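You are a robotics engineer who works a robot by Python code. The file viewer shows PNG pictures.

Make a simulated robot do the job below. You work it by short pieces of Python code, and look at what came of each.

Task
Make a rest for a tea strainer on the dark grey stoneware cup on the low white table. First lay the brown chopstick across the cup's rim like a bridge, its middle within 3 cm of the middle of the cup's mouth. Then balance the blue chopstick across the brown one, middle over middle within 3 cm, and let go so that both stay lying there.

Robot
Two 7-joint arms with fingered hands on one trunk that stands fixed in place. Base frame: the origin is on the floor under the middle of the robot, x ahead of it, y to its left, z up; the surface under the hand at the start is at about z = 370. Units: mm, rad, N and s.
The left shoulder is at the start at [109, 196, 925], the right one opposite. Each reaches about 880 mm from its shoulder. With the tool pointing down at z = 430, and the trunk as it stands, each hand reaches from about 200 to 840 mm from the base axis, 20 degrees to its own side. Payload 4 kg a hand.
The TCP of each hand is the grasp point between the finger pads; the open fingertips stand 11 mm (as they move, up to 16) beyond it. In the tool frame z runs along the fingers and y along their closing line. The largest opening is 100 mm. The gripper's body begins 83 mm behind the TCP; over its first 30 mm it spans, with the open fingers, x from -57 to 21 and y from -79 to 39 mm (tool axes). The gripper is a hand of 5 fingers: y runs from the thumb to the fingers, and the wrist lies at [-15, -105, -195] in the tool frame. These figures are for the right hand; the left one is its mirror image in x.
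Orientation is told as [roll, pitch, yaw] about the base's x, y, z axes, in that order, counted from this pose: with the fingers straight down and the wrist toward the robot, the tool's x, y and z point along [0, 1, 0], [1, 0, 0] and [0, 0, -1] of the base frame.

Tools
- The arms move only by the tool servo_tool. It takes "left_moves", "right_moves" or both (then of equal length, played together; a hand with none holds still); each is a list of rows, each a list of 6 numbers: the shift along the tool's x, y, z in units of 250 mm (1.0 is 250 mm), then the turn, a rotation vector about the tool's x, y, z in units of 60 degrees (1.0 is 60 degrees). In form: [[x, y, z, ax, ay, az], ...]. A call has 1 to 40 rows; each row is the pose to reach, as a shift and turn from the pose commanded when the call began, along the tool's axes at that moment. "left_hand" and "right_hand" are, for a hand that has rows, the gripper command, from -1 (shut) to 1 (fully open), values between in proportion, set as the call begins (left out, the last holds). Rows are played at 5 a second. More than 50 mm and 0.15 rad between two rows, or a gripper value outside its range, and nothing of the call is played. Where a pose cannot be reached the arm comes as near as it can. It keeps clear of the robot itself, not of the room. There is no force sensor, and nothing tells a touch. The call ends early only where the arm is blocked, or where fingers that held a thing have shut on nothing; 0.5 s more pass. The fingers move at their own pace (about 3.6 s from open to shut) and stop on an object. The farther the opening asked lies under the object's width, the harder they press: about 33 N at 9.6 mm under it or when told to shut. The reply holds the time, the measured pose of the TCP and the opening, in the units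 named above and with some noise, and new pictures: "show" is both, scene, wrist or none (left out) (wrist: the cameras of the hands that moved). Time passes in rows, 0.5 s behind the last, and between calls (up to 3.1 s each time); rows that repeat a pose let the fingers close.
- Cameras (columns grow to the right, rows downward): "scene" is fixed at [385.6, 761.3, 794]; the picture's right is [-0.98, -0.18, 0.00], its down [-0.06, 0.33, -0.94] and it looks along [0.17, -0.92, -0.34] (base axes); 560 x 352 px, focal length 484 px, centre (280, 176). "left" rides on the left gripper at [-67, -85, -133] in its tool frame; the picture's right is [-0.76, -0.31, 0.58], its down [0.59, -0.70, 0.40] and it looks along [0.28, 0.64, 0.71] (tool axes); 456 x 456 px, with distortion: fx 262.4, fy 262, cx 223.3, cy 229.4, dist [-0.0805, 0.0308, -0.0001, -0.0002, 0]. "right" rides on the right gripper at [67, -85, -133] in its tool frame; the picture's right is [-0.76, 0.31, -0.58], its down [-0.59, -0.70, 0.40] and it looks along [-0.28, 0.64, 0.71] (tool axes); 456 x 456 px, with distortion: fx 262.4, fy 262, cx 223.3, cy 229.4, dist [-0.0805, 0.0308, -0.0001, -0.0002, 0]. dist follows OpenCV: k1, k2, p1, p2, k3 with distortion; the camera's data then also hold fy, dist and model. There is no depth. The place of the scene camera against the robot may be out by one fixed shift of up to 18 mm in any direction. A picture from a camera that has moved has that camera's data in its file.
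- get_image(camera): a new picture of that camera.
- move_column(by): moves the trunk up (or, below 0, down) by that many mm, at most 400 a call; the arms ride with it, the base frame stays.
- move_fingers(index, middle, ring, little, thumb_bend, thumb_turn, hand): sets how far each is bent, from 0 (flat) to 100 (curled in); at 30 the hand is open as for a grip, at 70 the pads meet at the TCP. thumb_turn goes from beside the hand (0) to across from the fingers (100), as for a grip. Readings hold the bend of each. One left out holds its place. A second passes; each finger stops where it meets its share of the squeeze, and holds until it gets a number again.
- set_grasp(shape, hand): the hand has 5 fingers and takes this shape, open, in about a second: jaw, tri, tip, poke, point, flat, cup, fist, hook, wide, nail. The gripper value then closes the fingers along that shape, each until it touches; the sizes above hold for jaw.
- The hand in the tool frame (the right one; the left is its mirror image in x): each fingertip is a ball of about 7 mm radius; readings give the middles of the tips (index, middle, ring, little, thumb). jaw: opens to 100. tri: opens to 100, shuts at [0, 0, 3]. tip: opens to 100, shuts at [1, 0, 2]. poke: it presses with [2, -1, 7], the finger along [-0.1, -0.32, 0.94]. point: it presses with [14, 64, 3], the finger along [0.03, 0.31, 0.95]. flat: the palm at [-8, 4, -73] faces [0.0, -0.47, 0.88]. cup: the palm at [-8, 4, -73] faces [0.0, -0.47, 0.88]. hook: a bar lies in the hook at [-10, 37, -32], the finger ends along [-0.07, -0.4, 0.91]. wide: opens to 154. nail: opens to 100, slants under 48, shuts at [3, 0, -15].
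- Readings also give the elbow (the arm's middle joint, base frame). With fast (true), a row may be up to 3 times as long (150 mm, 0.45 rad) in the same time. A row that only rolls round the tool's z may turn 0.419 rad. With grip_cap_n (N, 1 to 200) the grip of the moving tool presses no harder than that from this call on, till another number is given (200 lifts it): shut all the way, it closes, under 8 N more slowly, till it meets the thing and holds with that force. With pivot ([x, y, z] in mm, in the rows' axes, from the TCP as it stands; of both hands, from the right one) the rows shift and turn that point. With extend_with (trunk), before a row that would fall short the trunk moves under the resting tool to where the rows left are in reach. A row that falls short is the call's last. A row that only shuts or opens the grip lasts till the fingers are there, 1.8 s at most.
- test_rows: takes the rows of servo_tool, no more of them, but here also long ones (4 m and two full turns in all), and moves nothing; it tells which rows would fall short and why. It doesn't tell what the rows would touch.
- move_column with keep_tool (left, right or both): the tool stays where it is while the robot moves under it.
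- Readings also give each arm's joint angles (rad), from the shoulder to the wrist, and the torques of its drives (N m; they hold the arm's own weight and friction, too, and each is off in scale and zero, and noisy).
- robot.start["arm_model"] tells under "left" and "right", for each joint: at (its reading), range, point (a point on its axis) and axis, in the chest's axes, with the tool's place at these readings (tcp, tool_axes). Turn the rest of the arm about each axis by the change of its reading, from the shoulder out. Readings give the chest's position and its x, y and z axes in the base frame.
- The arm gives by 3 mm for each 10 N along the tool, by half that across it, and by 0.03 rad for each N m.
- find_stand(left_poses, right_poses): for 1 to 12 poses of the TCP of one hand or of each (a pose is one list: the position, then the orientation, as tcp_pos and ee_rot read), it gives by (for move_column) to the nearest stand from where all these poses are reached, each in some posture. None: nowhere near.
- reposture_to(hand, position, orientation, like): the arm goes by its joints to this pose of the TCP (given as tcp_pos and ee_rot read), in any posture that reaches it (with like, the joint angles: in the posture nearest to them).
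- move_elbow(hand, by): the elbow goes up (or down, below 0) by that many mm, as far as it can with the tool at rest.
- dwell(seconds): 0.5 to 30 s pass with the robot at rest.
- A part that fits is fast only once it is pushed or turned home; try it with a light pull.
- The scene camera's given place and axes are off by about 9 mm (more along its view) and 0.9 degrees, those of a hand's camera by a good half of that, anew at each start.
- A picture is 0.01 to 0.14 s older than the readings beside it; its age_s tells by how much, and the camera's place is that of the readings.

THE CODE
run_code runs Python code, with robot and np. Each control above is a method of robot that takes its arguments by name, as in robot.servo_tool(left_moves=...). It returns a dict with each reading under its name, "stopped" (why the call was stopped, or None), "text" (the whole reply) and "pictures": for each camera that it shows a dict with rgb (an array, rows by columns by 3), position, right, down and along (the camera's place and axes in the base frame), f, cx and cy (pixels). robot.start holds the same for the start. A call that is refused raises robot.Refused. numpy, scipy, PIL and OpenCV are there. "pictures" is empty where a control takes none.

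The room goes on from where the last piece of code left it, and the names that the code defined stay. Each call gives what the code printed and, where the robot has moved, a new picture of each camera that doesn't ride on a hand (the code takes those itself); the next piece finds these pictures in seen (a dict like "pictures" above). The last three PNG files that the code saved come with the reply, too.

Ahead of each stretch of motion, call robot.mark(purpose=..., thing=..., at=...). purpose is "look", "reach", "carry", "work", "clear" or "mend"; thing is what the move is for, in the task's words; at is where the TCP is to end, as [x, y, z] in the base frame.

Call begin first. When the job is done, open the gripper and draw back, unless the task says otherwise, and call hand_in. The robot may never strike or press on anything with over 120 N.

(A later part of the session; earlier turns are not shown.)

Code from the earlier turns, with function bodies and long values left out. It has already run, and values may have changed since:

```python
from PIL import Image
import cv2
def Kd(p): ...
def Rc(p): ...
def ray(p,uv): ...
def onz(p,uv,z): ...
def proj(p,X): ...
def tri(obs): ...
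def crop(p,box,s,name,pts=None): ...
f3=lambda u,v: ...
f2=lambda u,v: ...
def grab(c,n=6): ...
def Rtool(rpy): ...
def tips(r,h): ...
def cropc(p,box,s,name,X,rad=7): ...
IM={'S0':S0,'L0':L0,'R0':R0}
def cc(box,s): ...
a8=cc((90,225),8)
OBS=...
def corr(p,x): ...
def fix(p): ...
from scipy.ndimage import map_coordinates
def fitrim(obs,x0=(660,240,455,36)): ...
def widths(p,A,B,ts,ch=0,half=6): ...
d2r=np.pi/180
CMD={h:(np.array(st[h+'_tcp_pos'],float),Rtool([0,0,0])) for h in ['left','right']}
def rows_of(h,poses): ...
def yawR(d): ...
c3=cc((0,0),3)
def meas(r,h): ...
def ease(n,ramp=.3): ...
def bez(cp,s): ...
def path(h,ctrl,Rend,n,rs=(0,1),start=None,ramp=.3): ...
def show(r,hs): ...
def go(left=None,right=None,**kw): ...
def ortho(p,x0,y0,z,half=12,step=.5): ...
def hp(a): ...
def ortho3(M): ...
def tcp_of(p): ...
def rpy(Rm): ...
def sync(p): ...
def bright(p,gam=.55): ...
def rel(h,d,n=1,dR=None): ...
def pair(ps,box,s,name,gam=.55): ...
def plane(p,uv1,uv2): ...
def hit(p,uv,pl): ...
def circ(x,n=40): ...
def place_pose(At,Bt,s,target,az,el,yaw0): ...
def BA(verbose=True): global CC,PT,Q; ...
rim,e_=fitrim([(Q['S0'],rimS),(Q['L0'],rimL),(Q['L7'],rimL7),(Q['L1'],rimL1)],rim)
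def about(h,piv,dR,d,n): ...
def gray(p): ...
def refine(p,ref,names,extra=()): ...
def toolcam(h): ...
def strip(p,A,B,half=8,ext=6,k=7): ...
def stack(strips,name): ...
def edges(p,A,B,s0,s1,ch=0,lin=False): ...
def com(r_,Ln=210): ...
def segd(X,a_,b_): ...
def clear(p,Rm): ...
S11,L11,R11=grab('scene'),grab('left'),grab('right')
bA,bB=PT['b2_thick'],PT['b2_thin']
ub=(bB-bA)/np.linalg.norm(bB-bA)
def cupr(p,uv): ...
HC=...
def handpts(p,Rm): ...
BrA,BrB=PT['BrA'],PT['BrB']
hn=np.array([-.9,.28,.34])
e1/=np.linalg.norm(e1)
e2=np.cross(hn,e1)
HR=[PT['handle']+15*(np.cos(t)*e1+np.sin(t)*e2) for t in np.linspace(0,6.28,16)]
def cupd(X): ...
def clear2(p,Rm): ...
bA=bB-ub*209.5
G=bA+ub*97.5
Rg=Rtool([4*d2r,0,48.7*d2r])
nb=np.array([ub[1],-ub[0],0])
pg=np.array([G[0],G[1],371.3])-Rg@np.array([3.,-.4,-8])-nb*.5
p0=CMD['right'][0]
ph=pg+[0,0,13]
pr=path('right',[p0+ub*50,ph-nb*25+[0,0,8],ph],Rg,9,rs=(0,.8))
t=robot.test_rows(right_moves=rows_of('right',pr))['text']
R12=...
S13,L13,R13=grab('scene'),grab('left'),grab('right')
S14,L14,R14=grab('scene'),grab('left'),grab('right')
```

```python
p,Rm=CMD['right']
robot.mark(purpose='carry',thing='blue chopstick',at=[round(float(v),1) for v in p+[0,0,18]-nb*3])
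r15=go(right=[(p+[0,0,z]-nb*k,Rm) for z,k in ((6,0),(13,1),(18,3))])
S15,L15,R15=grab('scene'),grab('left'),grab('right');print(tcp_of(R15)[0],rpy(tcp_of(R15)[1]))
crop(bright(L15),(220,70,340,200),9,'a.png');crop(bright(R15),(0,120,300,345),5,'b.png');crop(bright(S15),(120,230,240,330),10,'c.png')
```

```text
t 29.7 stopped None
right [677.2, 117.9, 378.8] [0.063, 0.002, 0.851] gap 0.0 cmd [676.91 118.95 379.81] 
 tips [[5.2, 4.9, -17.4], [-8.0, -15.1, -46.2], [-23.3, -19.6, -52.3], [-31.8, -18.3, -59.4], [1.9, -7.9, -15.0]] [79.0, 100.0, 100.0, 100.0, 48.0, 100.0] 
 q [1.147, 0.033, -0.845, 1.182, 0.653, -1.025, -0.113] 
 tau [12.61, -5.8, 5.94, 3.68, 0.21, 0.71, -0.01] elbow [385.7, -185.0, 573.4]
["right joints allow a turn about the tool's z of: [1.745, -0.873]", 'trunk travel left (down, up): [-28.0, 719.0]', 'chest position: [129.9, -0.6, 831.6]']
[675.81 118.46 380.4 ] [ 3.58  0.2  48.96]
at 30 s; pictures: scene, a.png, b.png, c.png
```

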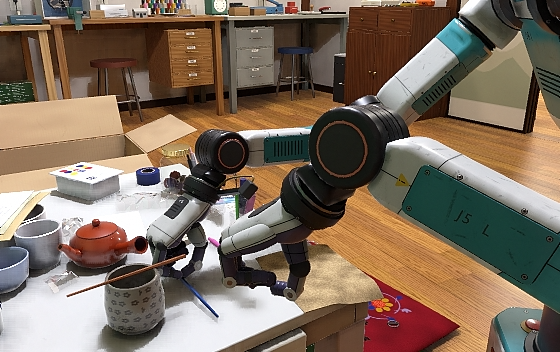

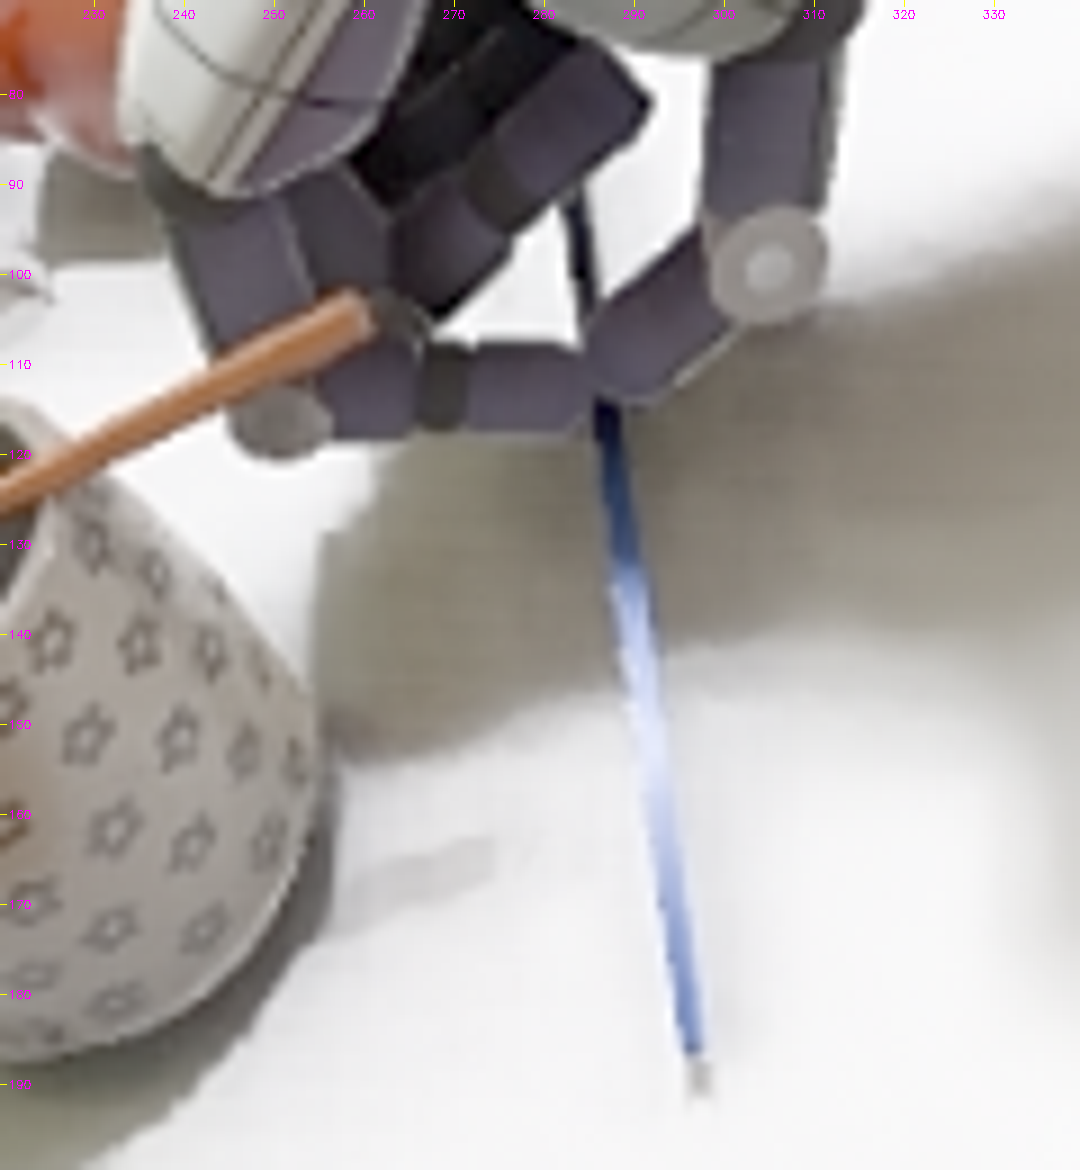

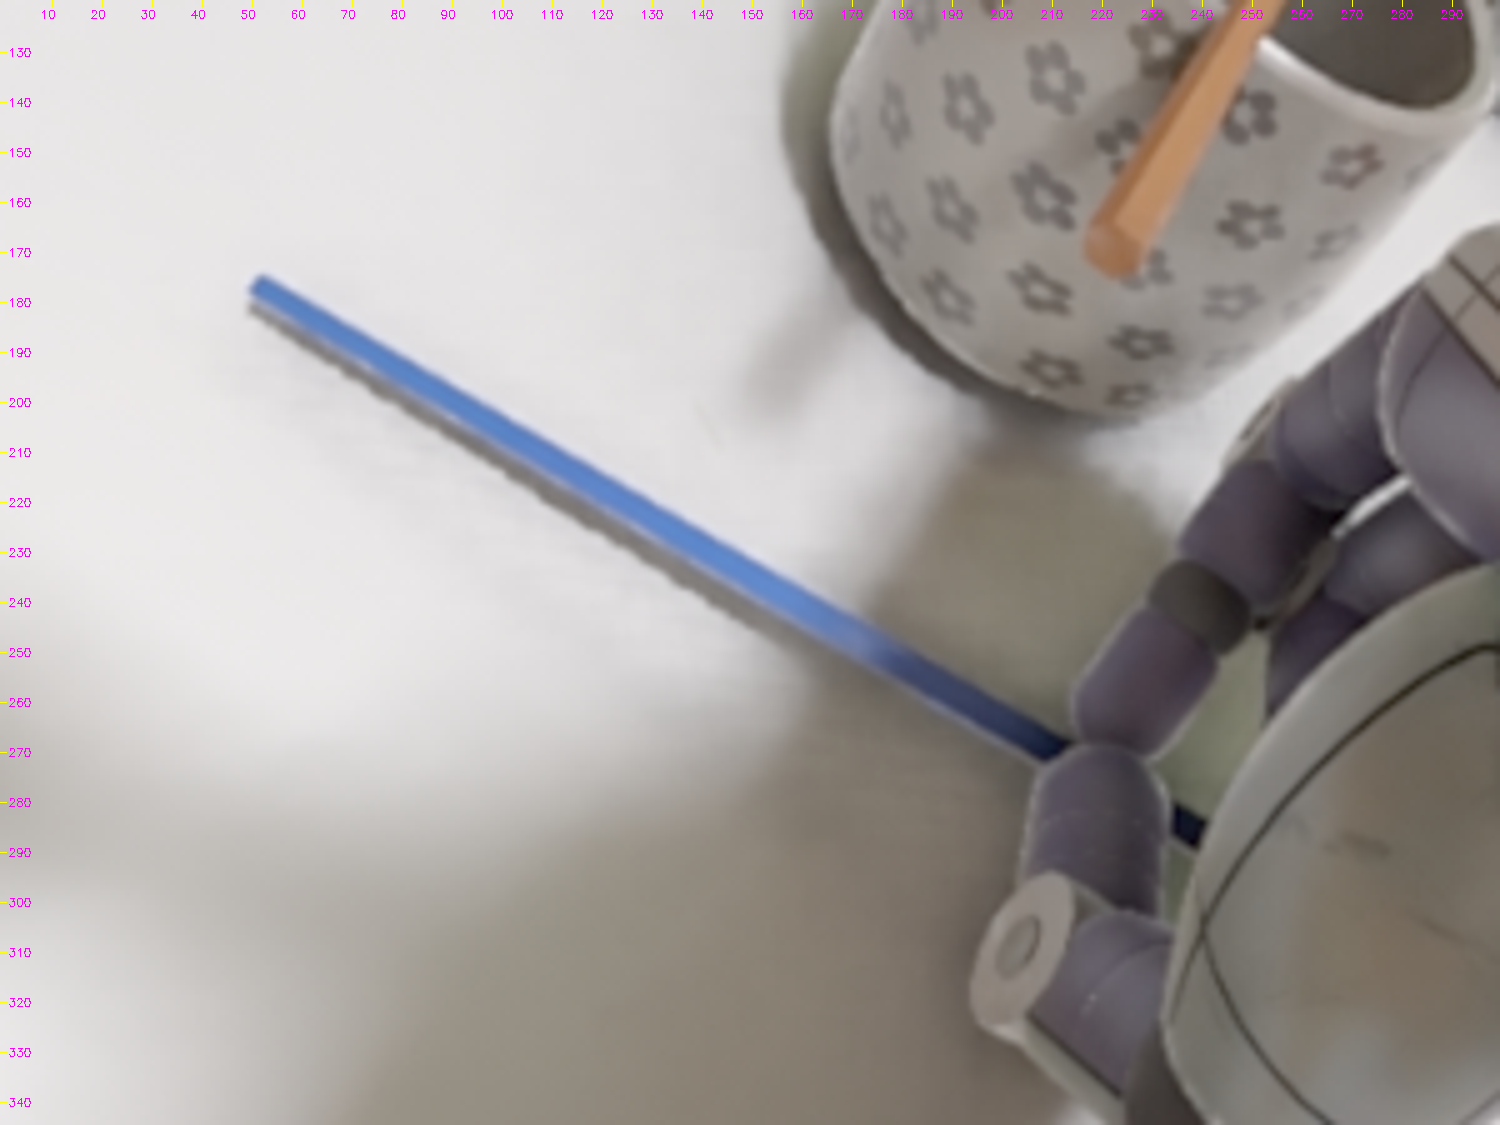

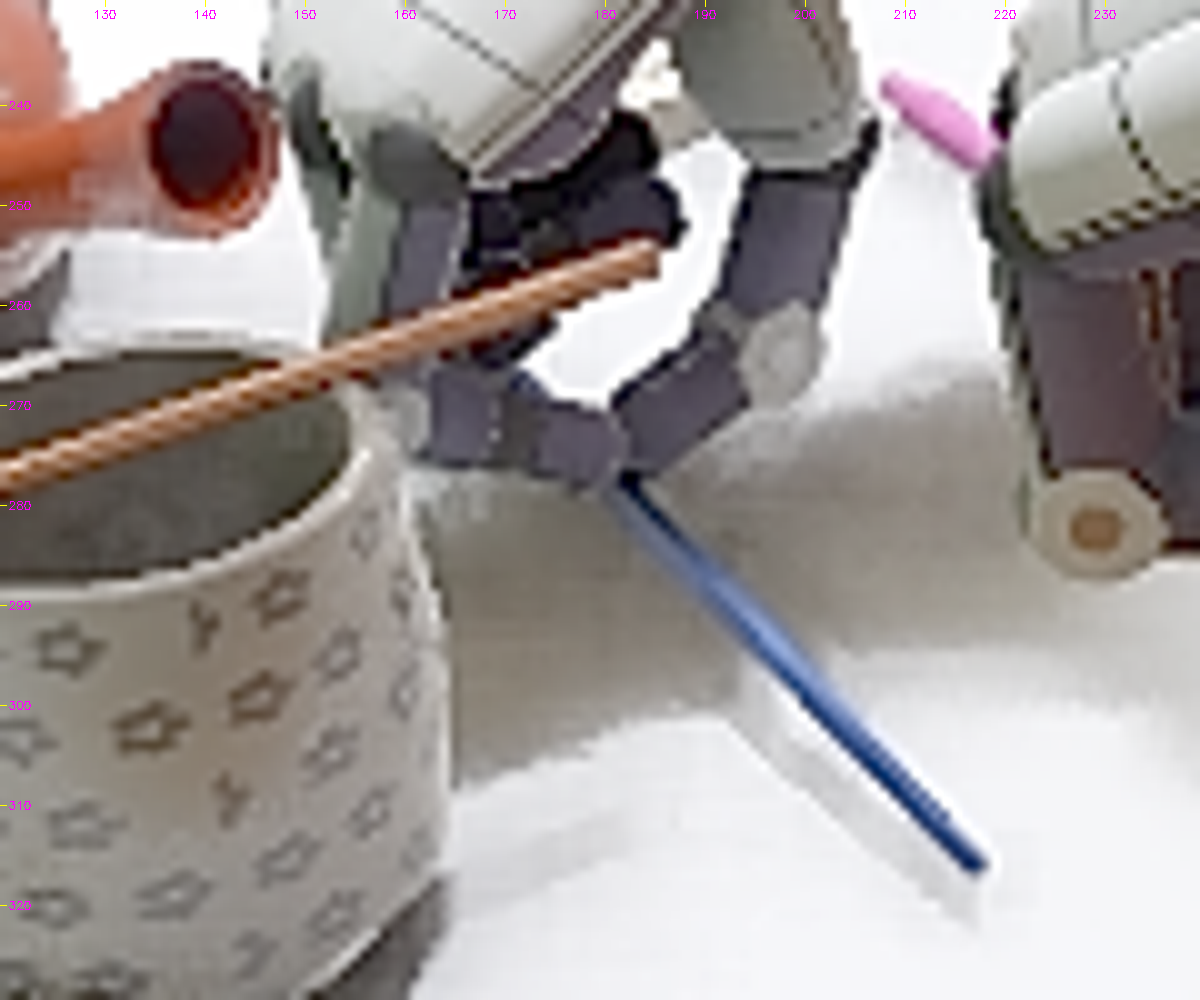

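```python
lc=cc((220,70),9);rc=cc((0,120),5);sc=cc((120,230),10)
qL,qR,qS=Q['L11'],fix(R15),Q['S0']
T,e_=tri([(qL,lc(694,1055)),(qR,rc(254,284)),(qS,sc(984,871))]);print(T,e_)
N=np.array([plane(qL,lc(694,1055),lc(606,415))[1],plane(qR,rc(254,284),rc(1050,750))[1],plane(qS,sc(984,871),sc(626,484))[1]])
d=np.linalg.svd(N)[2][2];d*=np.sign(d@ub);print(d,N@d,np.degrees([np.arctan2(d[1],d[0]),np.arcsin(d[2])]))
TA=T-d*209.5;print('thick end',TA)
t15,R15m=tcp_of(R15);t15=(t15+r15['right_tcp_pos'])/2
At,Bt=R15m.T@(TA-t15),R15m.T@(T-t15);print(At,Bt,At+(Bt-At)*84/209.5,At+(Bt-At)*97/209.5)
uB=(BrB-BrA)/np.linalg.norm(BrB-BrA);azB=np.degrees(np.arctan2(uB[1],uB[0]));X0=BrA+uB*82;print(azB,X0)
pf,Rf=place_pose(At,Bt,84,X0+[0,0,2.2+2.4],azB+90,-.35,48);print(pf,rpy(Rf))
p0=CMD['right'][0]
pr=path('right',[p0-nb*55+[0,0,12],p0-nb*60+[0,0,110],p0+[0,0,135],pf+[-5,-18,75],pf+[0,0,14]],Rf,20,rs=(0.05,.6),ramp=.22)
neck=(PT['handle'],np.array([805,68,404.]))
for p,Rm in pr:
    pts=[p+Rm@(At+(Bt-At)*t) for t in np.linspace(0,1,60)]
    print(p.round(),clear2(p,Rm),'stick: brown',round(min(segd(x,BrA,BrB) for x in pts)-5),'cup',round(min(cupd(x) for x in pts)-3),'handle',round(min(segd(x,*neck) for x in pts)-16),'zmin',round(min(x[2] for x in pts)),'rod',clear(p,Rm)['rod'])
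print(robot.test_rows(right_moves=rows_of('right',pr))['text'])
```

```text
[589.81 192.06 376.89] [0.5, 0.4, 0.5]
[-0.74  0.66 -0.12] [-0.  0.  0.] [138.62  -7.  ]
thick end [745.84  54.6  402.44]
[-92.43  -2.51 -28.65] [113.5   -1.2    9.81] [ -9.86  -1.98 -13.23] [  2.92  -1.9  -10.84]
48.348323976292455 [704.36 212.18 448.63]
[696.61 221.62 441.96] [10.23  0.   48.71]
[675. 117. 381.] {'cup': 14, 'brown': 27, 'handle': 22, 'low': 387} stick: brown 57 cup 50 handle 21 zmin 379 rod 91
[672. 112. 383.] {'cup': 19, 'brown': 28, 'handle': 24, 'low': 389} stick: brown 56 cup 56 handle 25 zmin 381 rod 88
[667. 105. 388.] {'cup': 27, 'brown': 30, 'handle': 29, 'low': 394} stick: brown 54 cup 65 handle 31 zmin 387 rod 85
[662.  97. 398.] {'cup': 37, 'brown': 32, 'handle': 34, 'low': 404} stick: brown 50 cup 73 handle 38 zmin 398 rod 84
[658.  91. 412.] {'cup': 44, 'brown': 34, 'handle': 40, 'low': 418} stick: brown 45 cup 81 handle 45 zmin 413 rod 88
[656.  89. 428.] {'cup': 50, 'brown': 37, 'handle': 49, 'low': 434} stick: brown 41 cup 86 handle 51 zmin 430 rod 95
[656.  90. 443.] {'cup': 55, 'brown': 40, 'handle': 57, 'low': 449} stick: brown 38 cup 87 handle 57 zmin 447 rod 103
[658.  95. 458.] {'cup': 61, 'brown': 42, 'handle': 66, 'low': 464} stick: brown 38 cup 84 handle 61 zmin 463 rod 113
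[660. 103. 471.] {'cup': 65, 'brown': 45, 'handle': 75, 'low': 477} stick: brown 40 cup 82 handle 64 zmin 478 rod 125
[664. 113. 482.] {'cup': 68, 'brown': 49, 'handle': 83, 'low': 488} stick: brown 43 cup 78 handle 67 zmin 490 rod 138
[669. 125. 490.] {'cup': 66, 'brown': 54, 'handle': 90, 'low': 497} stick: brown 48 cup 75 handle 69 zmin 500 rod 153
[674. 140. 496.] {'cup': 63, 'brown': 56, 'handle': 97, 'low': 502} stick: brown 54 cup 70 handle 70 zmin 507 rod 167
[679. 156. 498.] {'cup': 60, 'brown': 56, 'handle': 104, 'low': 505} stick: brown 56 cup 65 handle 72 zmin 509 rod 181
[684. 172. 498.] {'cup': 58, 'brown': 53, 'handle': 111, 'low': 504} stick: brown 55 cup 61 handle 74 zmin 508 rod 191
[688. 187. 493.] {'cup': 54, 'brown': 48, 'handle': 116, 'low': 499} stick: brown 51 cup 55 handle 75 zmin 504 rod 199
[692. 202. 485.] {'cup': 45, 'brown': 40, 'handle': 119, 'low': 491} stick: brown 43 cup 47 handle 75 zmin 496 rod 205
[694. 212. 475.] {'cup': 35, 'brown': 30, 'handle': 120, 'low': 481} stick: brown 33 cup 37 handle 74 zmin 486 rod 207
[696. 218. 466.] {'cup': 26, 'brown': 21, 'handle': 119, 'low': 472} stick: brown 23 cup 28 handle 73 zmin 476 rod 206
[696. 221. 459.] {'cup': 19, 'brown': 15, 'handle': 118, 'low': 465} stick: brown 17 cup 21 handle 71 zmin 470 rod 205
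[697. 222. 456.] {'cup': 16, 'brown': 12, 'handle': 118, 'low': 462} stick: brown 14 cup 18 handle 71 zmin 466 rod 204
every row is in reach
right fingertips at the last pose, as now bent (base frame): [[698.0, 226.0, 473.0], [698.0, 199.0, 500.0], [707.0, 185.0, 503.0], [716.0, 179.0, 509.0], [691.0, 214.0, 471.0]]
at 30 s; pictures: scene
```

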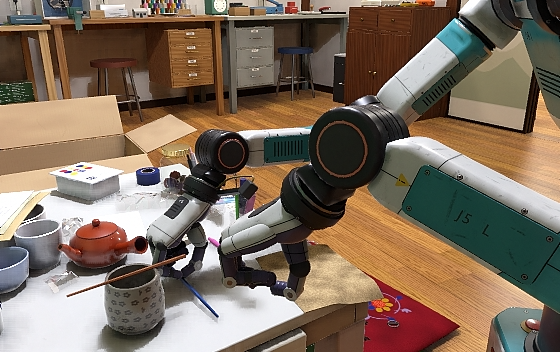

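```python
pr=path('right',[p0-nb*45+[0,0,12],p0-nb*48+[0,0,105],p0+[0,0,125],pf+[-5,-18,62],pf+[0,0,12]],Rf,17,rs=(0.05,.6),ramp=.25)
print(min(segd(p+Rm@(At+(Bt-At)*t),BrA,BrB)-5 for p,Rm in pr[:-4] for t in np.linspace(0,1,60)))
robot.mark(purpose='carry',thing='blue chopstick',at=[round(float(v),1) for v in pf])
r16=go(right=pr)
S16,L16,R16=grab('scene'),grab('left',12),grab('right',12);print(tcp_of(R16)[0],rpy(tcp_of(R16)[1]))
crop(bright(L16),(140,50,290,230),7,'a.png');crop(R16,(0,100,400,400),4,'b.png');crop(bright(S16),(50,210,230,345),8,'c.png')
```

```text
29.68832732346481
t 33.6 stopped None
right [696.3, 221.7, 454.1] [0.173, 0.003, 0.85] gap 0.0 cmd [696.61 221.62 453.96] 
 tips [[5.2, 4.9, -17.4], [-8.1, -15.5, -47.6], [-22.4, -18.7, -53.3], [-32.1, -18.8, -61.1], [2.4, -8.2, -14.4]] [79.0, 100.0, 100.0, 100.0, 48.0, 100.0] 
 q [1.482, -0.147, -1.108, 0.86, 0.977, -0.934, 0.033] 
 tau [14.09, -5.85, 6.74, 3.1, 0.08, 0.86, 0.04] elbow [443.7, -118.6, 661.9]
["right joints allow a turn about the tool's z of: [1.222, -0.349]", 'trunk travel left (down, up): [-28.0, 719.0]', 'chest position: [130.5, 0.1, 831.1]']
[696.5  220.4  453.24] [ 9.89  0.21 48.71]
at 34 s; pictures: scene, a.png, b.png, c.png
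```

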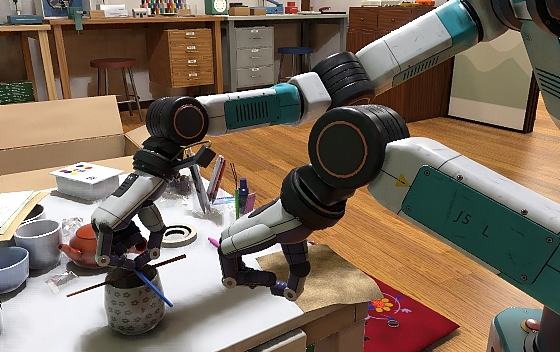

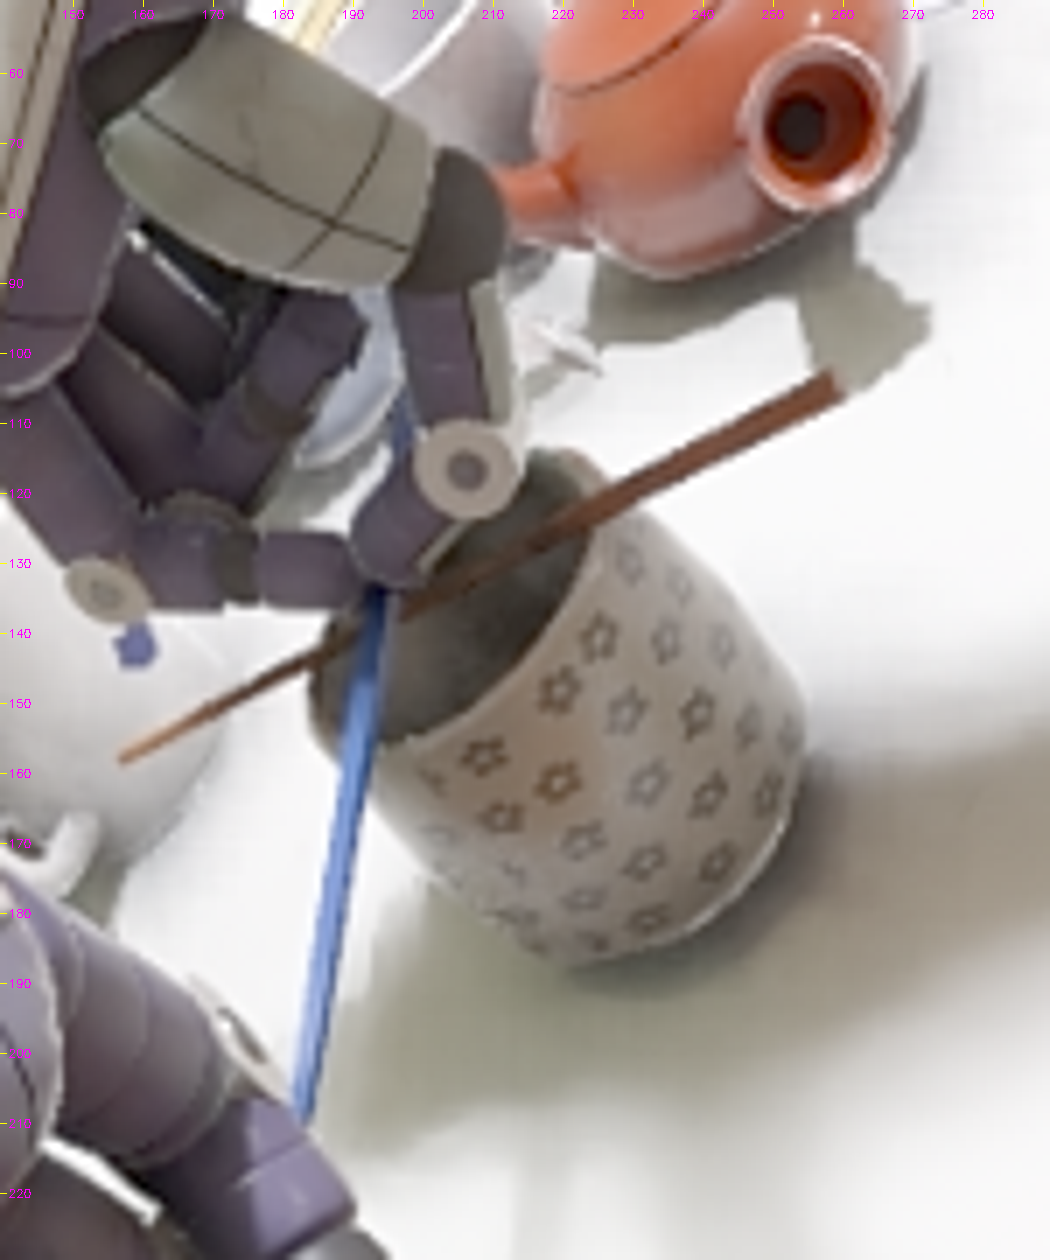

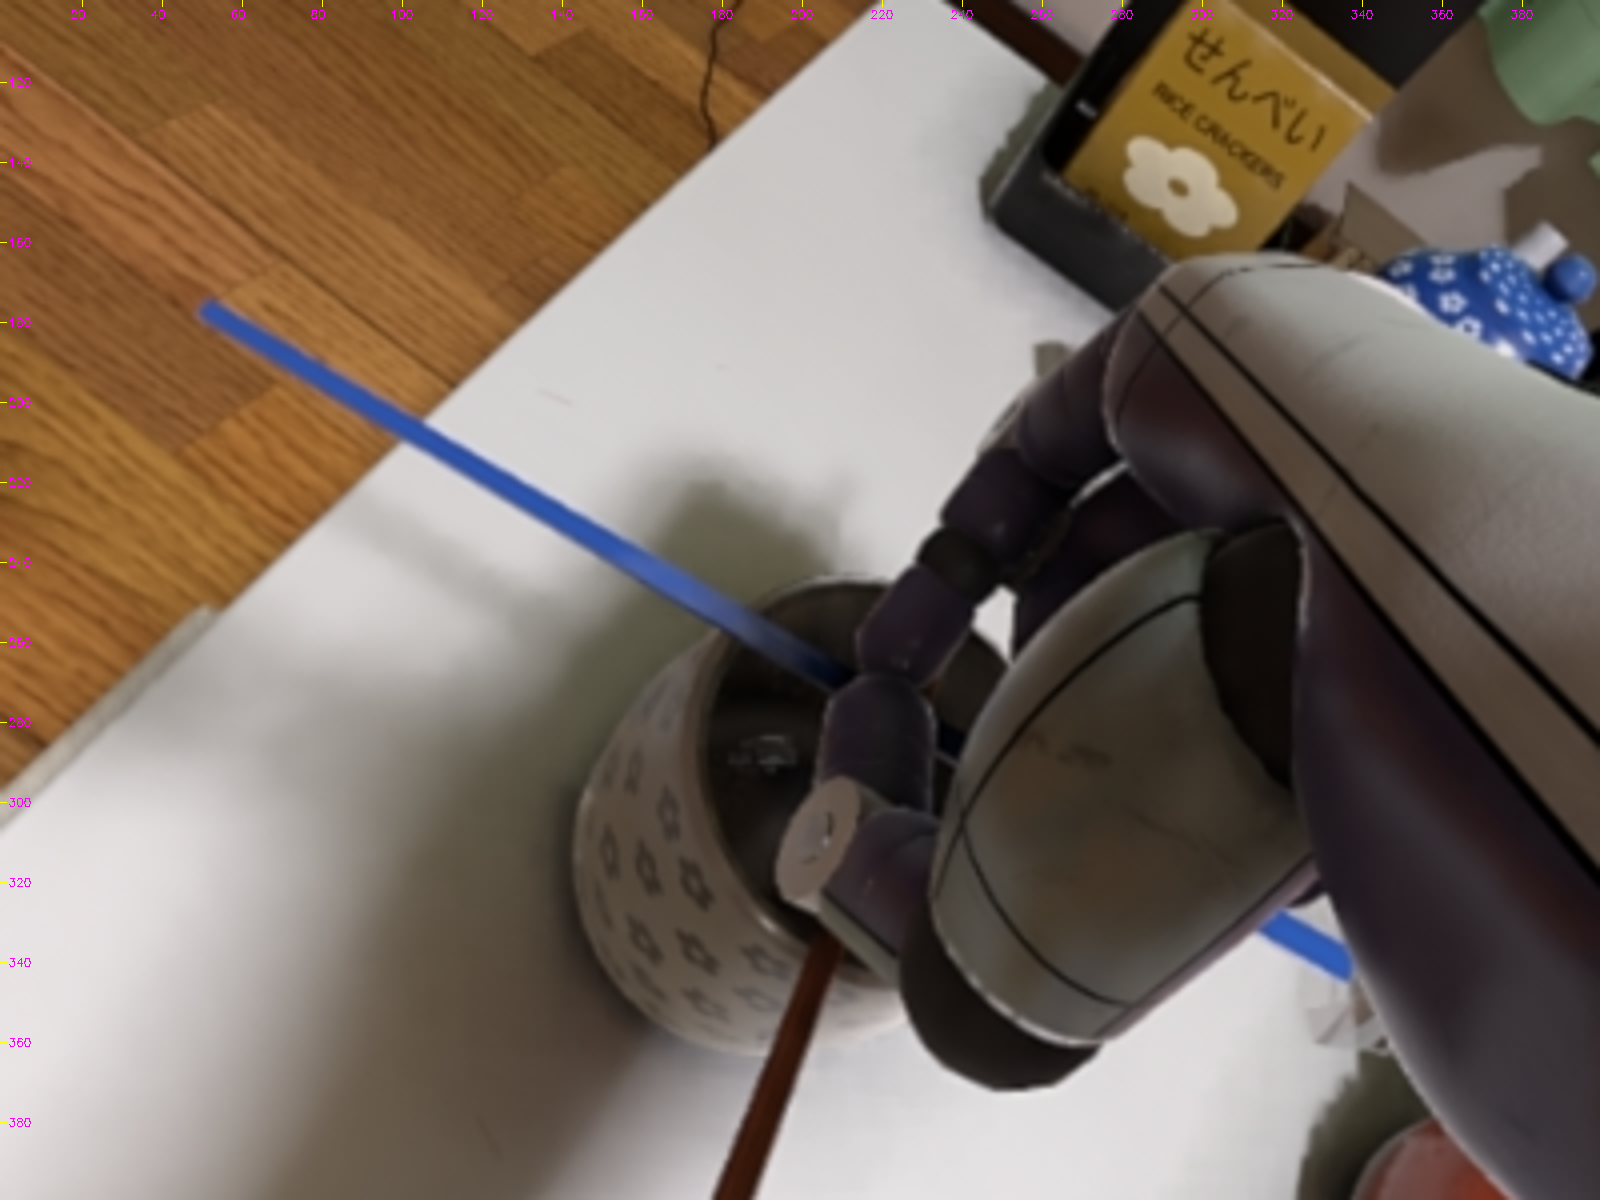

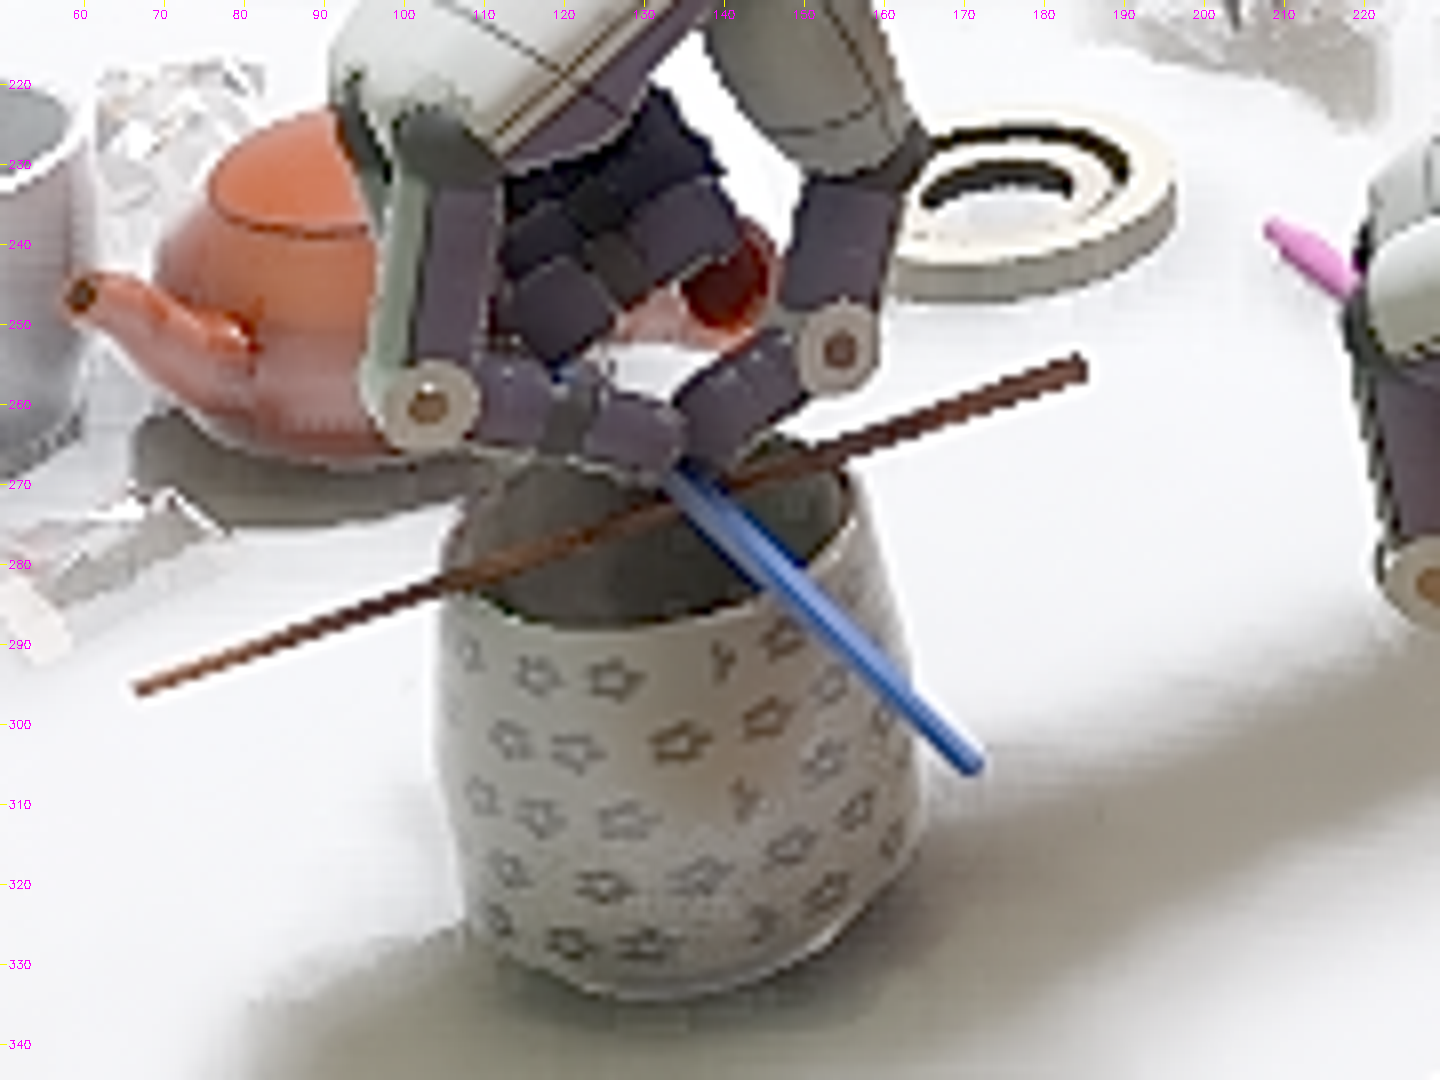

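```python
crop(bright(R16),(130,220,260,456),6,'a.png');crop(R16,(40,165,70,190),30,'b.png')
crop(bright(R11,.7),(130,0,260,150),8,'c.png')
r4c=cc((0,100),4);l16=cc((140,50),7);s16=cc((50,210),8)
qR=fix(R16)
T,e_=tri([(qR,r4c(203,308)),(qS,s16(975,767))]);print(T,e_,proj(qL,T),l16(303,1115))
N=np.array([plane(qL,l16(303,1110),l16(377,600))[1],plane(qR,r4c(203,308),r4c(1335,962))[1],plane(qS,s16(975,767),s16(685,480))[1]])
d=np.linalg.svd(N)[2][2];d*=np.sign(d@ub);print(d,N@d*1000,np.degrees([np.arctan2(d[1],d[0]),np.arcsin(d[2])]))
TA=T-d*209.5;print(TA+d*84,X0,proj(qR,BrA),proj(qL,BrB),l16(120,762))
```

```text
[611.59 294.47 462.61] [0.9, 0.9] [[182.03 211.83]] (182.78571428571428, 208.78571428571428)
[-0.75  0.66 -0.01] [-4.71  5.22 -1.5 ] [138.87  -0.3 ]
[706.12 211.92 463.27] [704.36 212.18 448.63] [[171.14 432.61]] [[156.43 158.12]] (156.64285714285714, 158.35714285714286)
at 34 s; pictures: a.png, b.png, c.png
```

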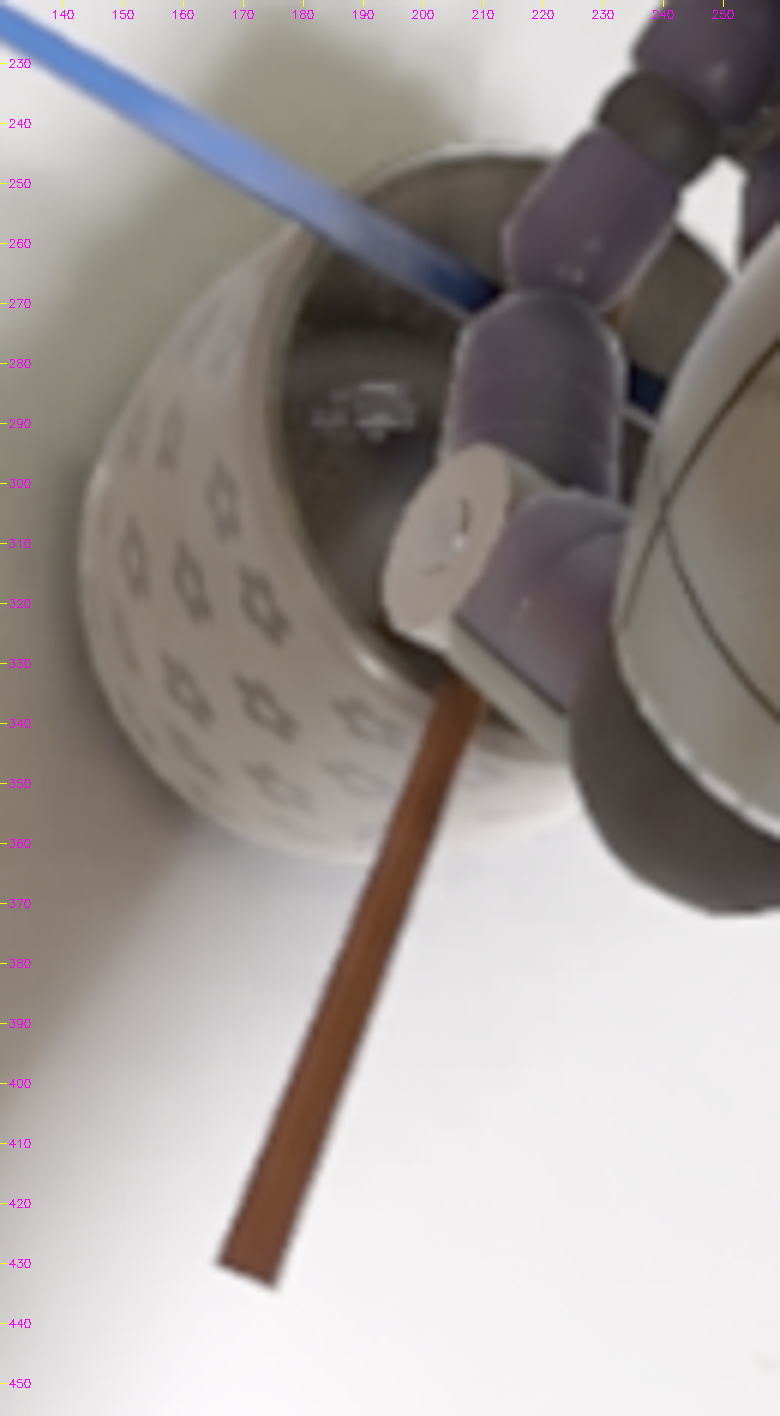

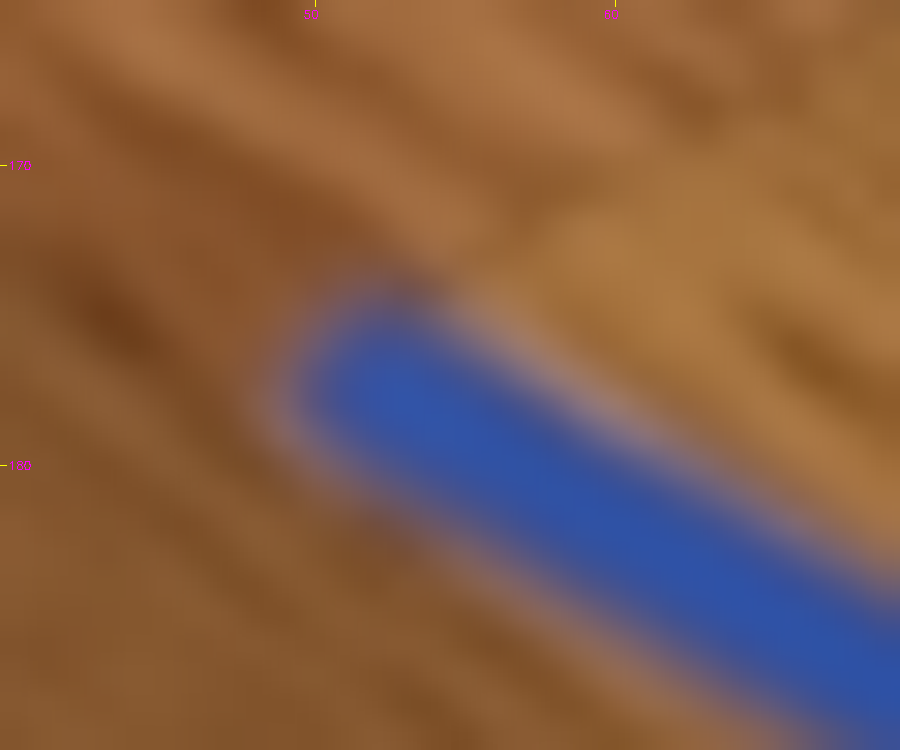

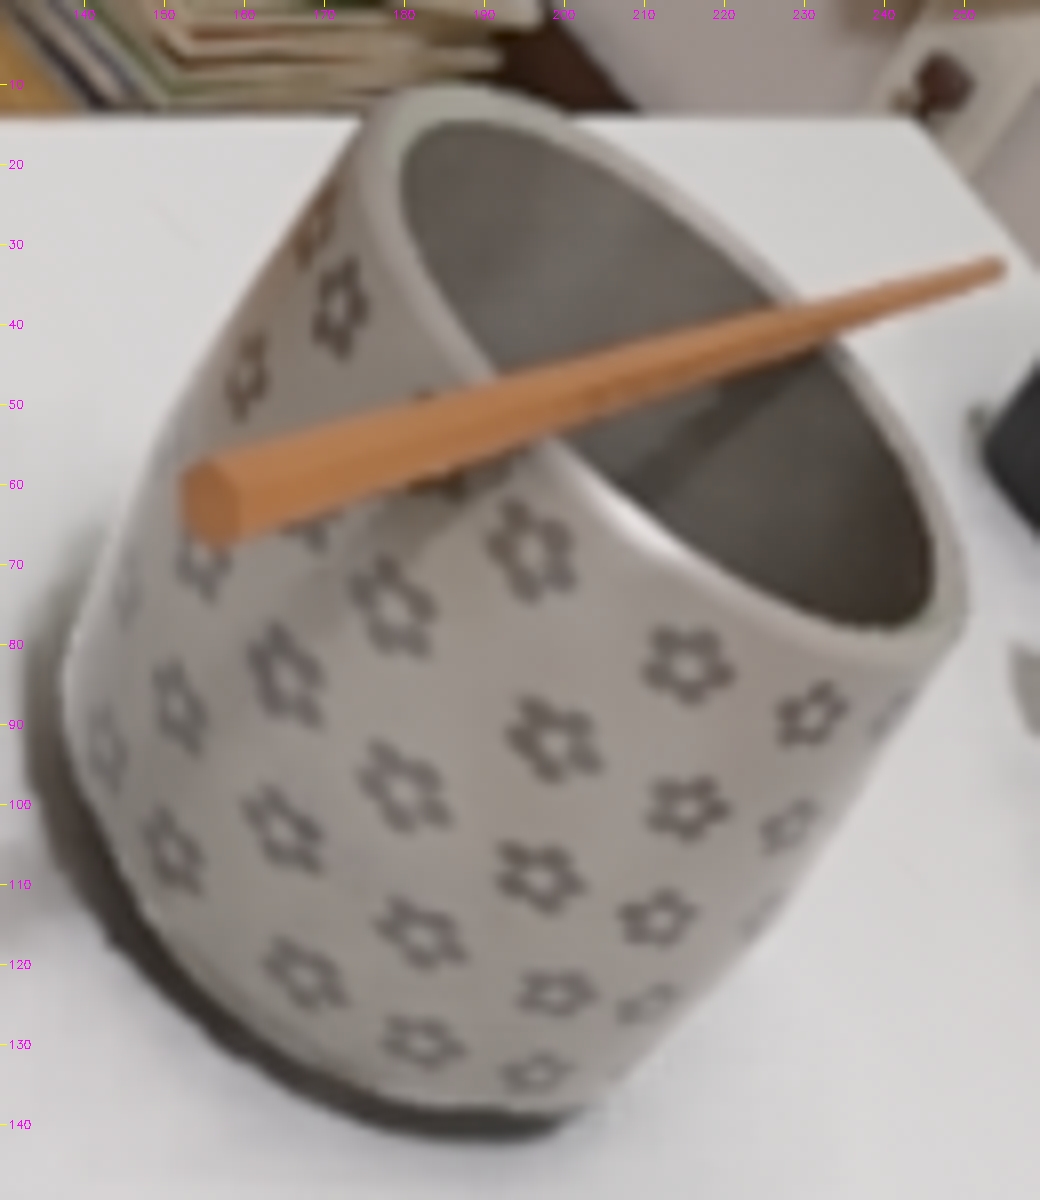

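```python
def cupR(z): return np.interp(z,[372,385,402,424,446],[36,39.8,40.4,39,36.2])
def oncup(p,uv):
    o,v=ray(p,uv)
    for t in np.arange(50,900,.1):
        X=o+t*v
        if 372<X[2]<446 and np.linalg.norm(X[:2]-rim[:2])<cupR(X[2]): return X
def cuppt(th,z): return np.stack([rim[0]+cupR(z)*np.cos(th),rim[1]+cupR(z)*np.sin(th),z],-1)
def cuppatch(p,X,half=9,st_=.2):
    th0=np.arctan2(X[1]-rim[1],X[0]-rim[0]);g_=np.arange(-half,half+1e-6,st_);gx,gz=np.meshgrid(g_,g_)
    P_=cuppt(th0+gx/40,X[2]+gz);uv=proj(p,P_.reshape(-1,3))
    return P_,map_coordinates(p['f32'].mean(2),[uv[:,1],uv[:,0]],order=3).reshape(gx.shape)
g_=np.arange(-6.4,6.41,.2);gx,gz=np.meshgrid(g_,g_);rr=np.hypot(gx/1.12,gz*1.08);TM=(-np.exp(-((rr-2.9)/1.5)**2)).astype(np.float32)
IM['R12']=R12;IM['R16']=R16;IM['R15']=R15
seeds=[oncup(Q['S0'],a8(*x)) for x in [(358,622),(447,597),(464,516),(292,558),(216,554),(257,632),(191,621),(305,701),(218,697),(506,641),(378,756),(283,766),(471,726)]]
seeds+=[oncup(Q['R11'],cc((130,0),8)(*x)) for x in [(531,552),(686,663),(556,740),(392,607),(285,675),(402,787),(540,876),(687,807),(421,940),(289,830)]]
tiles=[]
for k,X in enumerate(seeds):
    ob={};row=[]
    for i in ['S0','L1','L7','L10','L11','R11','R12','R15','R16']:
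        q=Q.get(i) or fix(IM[i]);nrm=np.r_[X[:2]-rim[:2],0];nrm/=np.linalg.norm(nrm);v=q['position']-X;v/=np.linalg.norm(v)
        tile=np.zeros((61,61))
        if v@nrm>.38:
            P_,pa=cuppatch(q,X);m=cv2.matchTemplate(np.log(np.clip(pa,5,255)).astype(np.float32),TM,cv2.TM_CCOEFF_NORMED)
            iy,ix=np.unravel_index(m.argmax(),m.shape)
            if m.max()>.6 and 0<ix<m.shape[1]-1 and 0<iy<m.shape[0]-1:
                ob[i]=tuple(proj(q,P_[iy+32,ix+32])[0]);t_=pa[iy+2:iy+63,ix+2:ix+63];tile=(t_-t_.min())/np.ptp(t_)*255
        row.append(tile)
    tiles.append(np.vstack(row))
    if len(ob)>1: OBS['fl%d'%k]=ob
Image.fromarray(np.hstack(tiles).astype(np.uint8)).save('a.png')
OBS['BrA'].update(R16=cc((130,220),6)(246,1275),R12=c3(679,497),R15=rc(1114,251));OBS['BrB'].update(L11=l16(120,762),R12=c3(865,177))
OBS['b2_thin']['R12']=c3(110,560);OBS['bird']['R12']=c3(1010,400)
OBS['crack']={'L1':c3(259,259),'R12':c3(929,188),'R16':r4c(1178,186)}
OBS['pot']={'L1':c3(250,42),'R11':c3(1129,288),'R12':c3(1210,283),'R16':r4c(1571,278)}
OBS['tipH']={'S0':s16(975,767),'R16':cc((40,165),30)(318,352)}
OBS['tip15']={'S0':sc(982,869),'L11':lc(694,1052),'R15':rc(254,284)}
BA(['BrA','BrB','b2_thin','b2_thick','blue_thin','blue_thick','crack','pot','tipH','tip15']+[n for n in OBS if n.startswith('fl') and 'R16' in OBS[n]])
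print(np.linalg.norm(PT['blue_thin']-PT['blue_thick']),np.linalg.norm(PT['b2_thin']-PT['b2_thick']),np.linalg.norm(PT['BrA']-PT['BrB']))
```

```text
blue_thick [759.76   3.37 375.18] {'S0': [-0.1, 0.0], 'L0': [-0.0, -0.0], 'R0': [-0.1, 0.0], 'R1': [0.0, 0.1], 'L7': [-0.1, -0.0], 'L10': [0.1, -0.0]}
blue_thin [586.45 120.39 372.95] {'S0': [0.0, -0.1], 'L0': [0.0, -0.0], 'L1': [-0.0, 0.2], 'L2': [0.0, 0.1], 'L7': [0.0, -0.1], 'L10': [-0.0, -0.1]}
b2_thick [756.34  67.8  375.89] {'L11': [0.3, 0.1], 'R11': [0.1, -0.1]}
b2_thin [583.76 185.48 373.27] {'L11': [-0.3, -0.3], 'R11': [-0.1, 0.1], 'S0': [-0.3, 0.2], 'R12': [-0.1, 0.0]}
BrA [649.94 151.05 448.57] {'L11': [0.1, 0.1], 'R11': [0.1, -0.2], 'S0': [-0.5, -0.1], 'L10': [-0.1, 0.1], 'R16': [-0.1, 0.1], 'R12': [0.1, 0.2], 'R15': [-0.1, -0.1]}
BrB [762.84 278.36 448.89] {'R11': [-0.2, -0.3], 'S0': [-0.1, -0.2], 'L10': [-0.0, 0.1], 'L11': [-0.2, -0.3], 'R12': [-0.0, 0.6]}
crack [921.4  402.77 413.93] {'L1': [0.2, 0.1], 'R12': [0.2, -0.1], 'R16': [-0.1, -0.0]}
pot [1030.47  319.89  470.05] {'L1': [-0.0, -0.1], 'R11': [0.0, 0.2], 'R12': [-0.1, -0.1], 'R16': [-0.0, -0.0]}
tipH [611.21 294.26 462.53] {'S0': [0.8, 0.1], 'R16': [0.2, -0.1]}
tip15 [590.05 191.68 376.91] {'S0': [0.2, -0.1], 'L11': [-0.1, 0.2], 'R15': [0.1, 0.0]}
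[[-10.01  -9.53   4.29   4.43   4.89   6.78]
 [  5.42  -2.5   -1.07  -5.1    2.08  -2.71]
 [  5.98  -0.1   -0.3   -4.07  -0.48  -5.49]]
209.13817699462658 208.90131833981766 170.15779064993217
at 34 s; pictures: a.png
```

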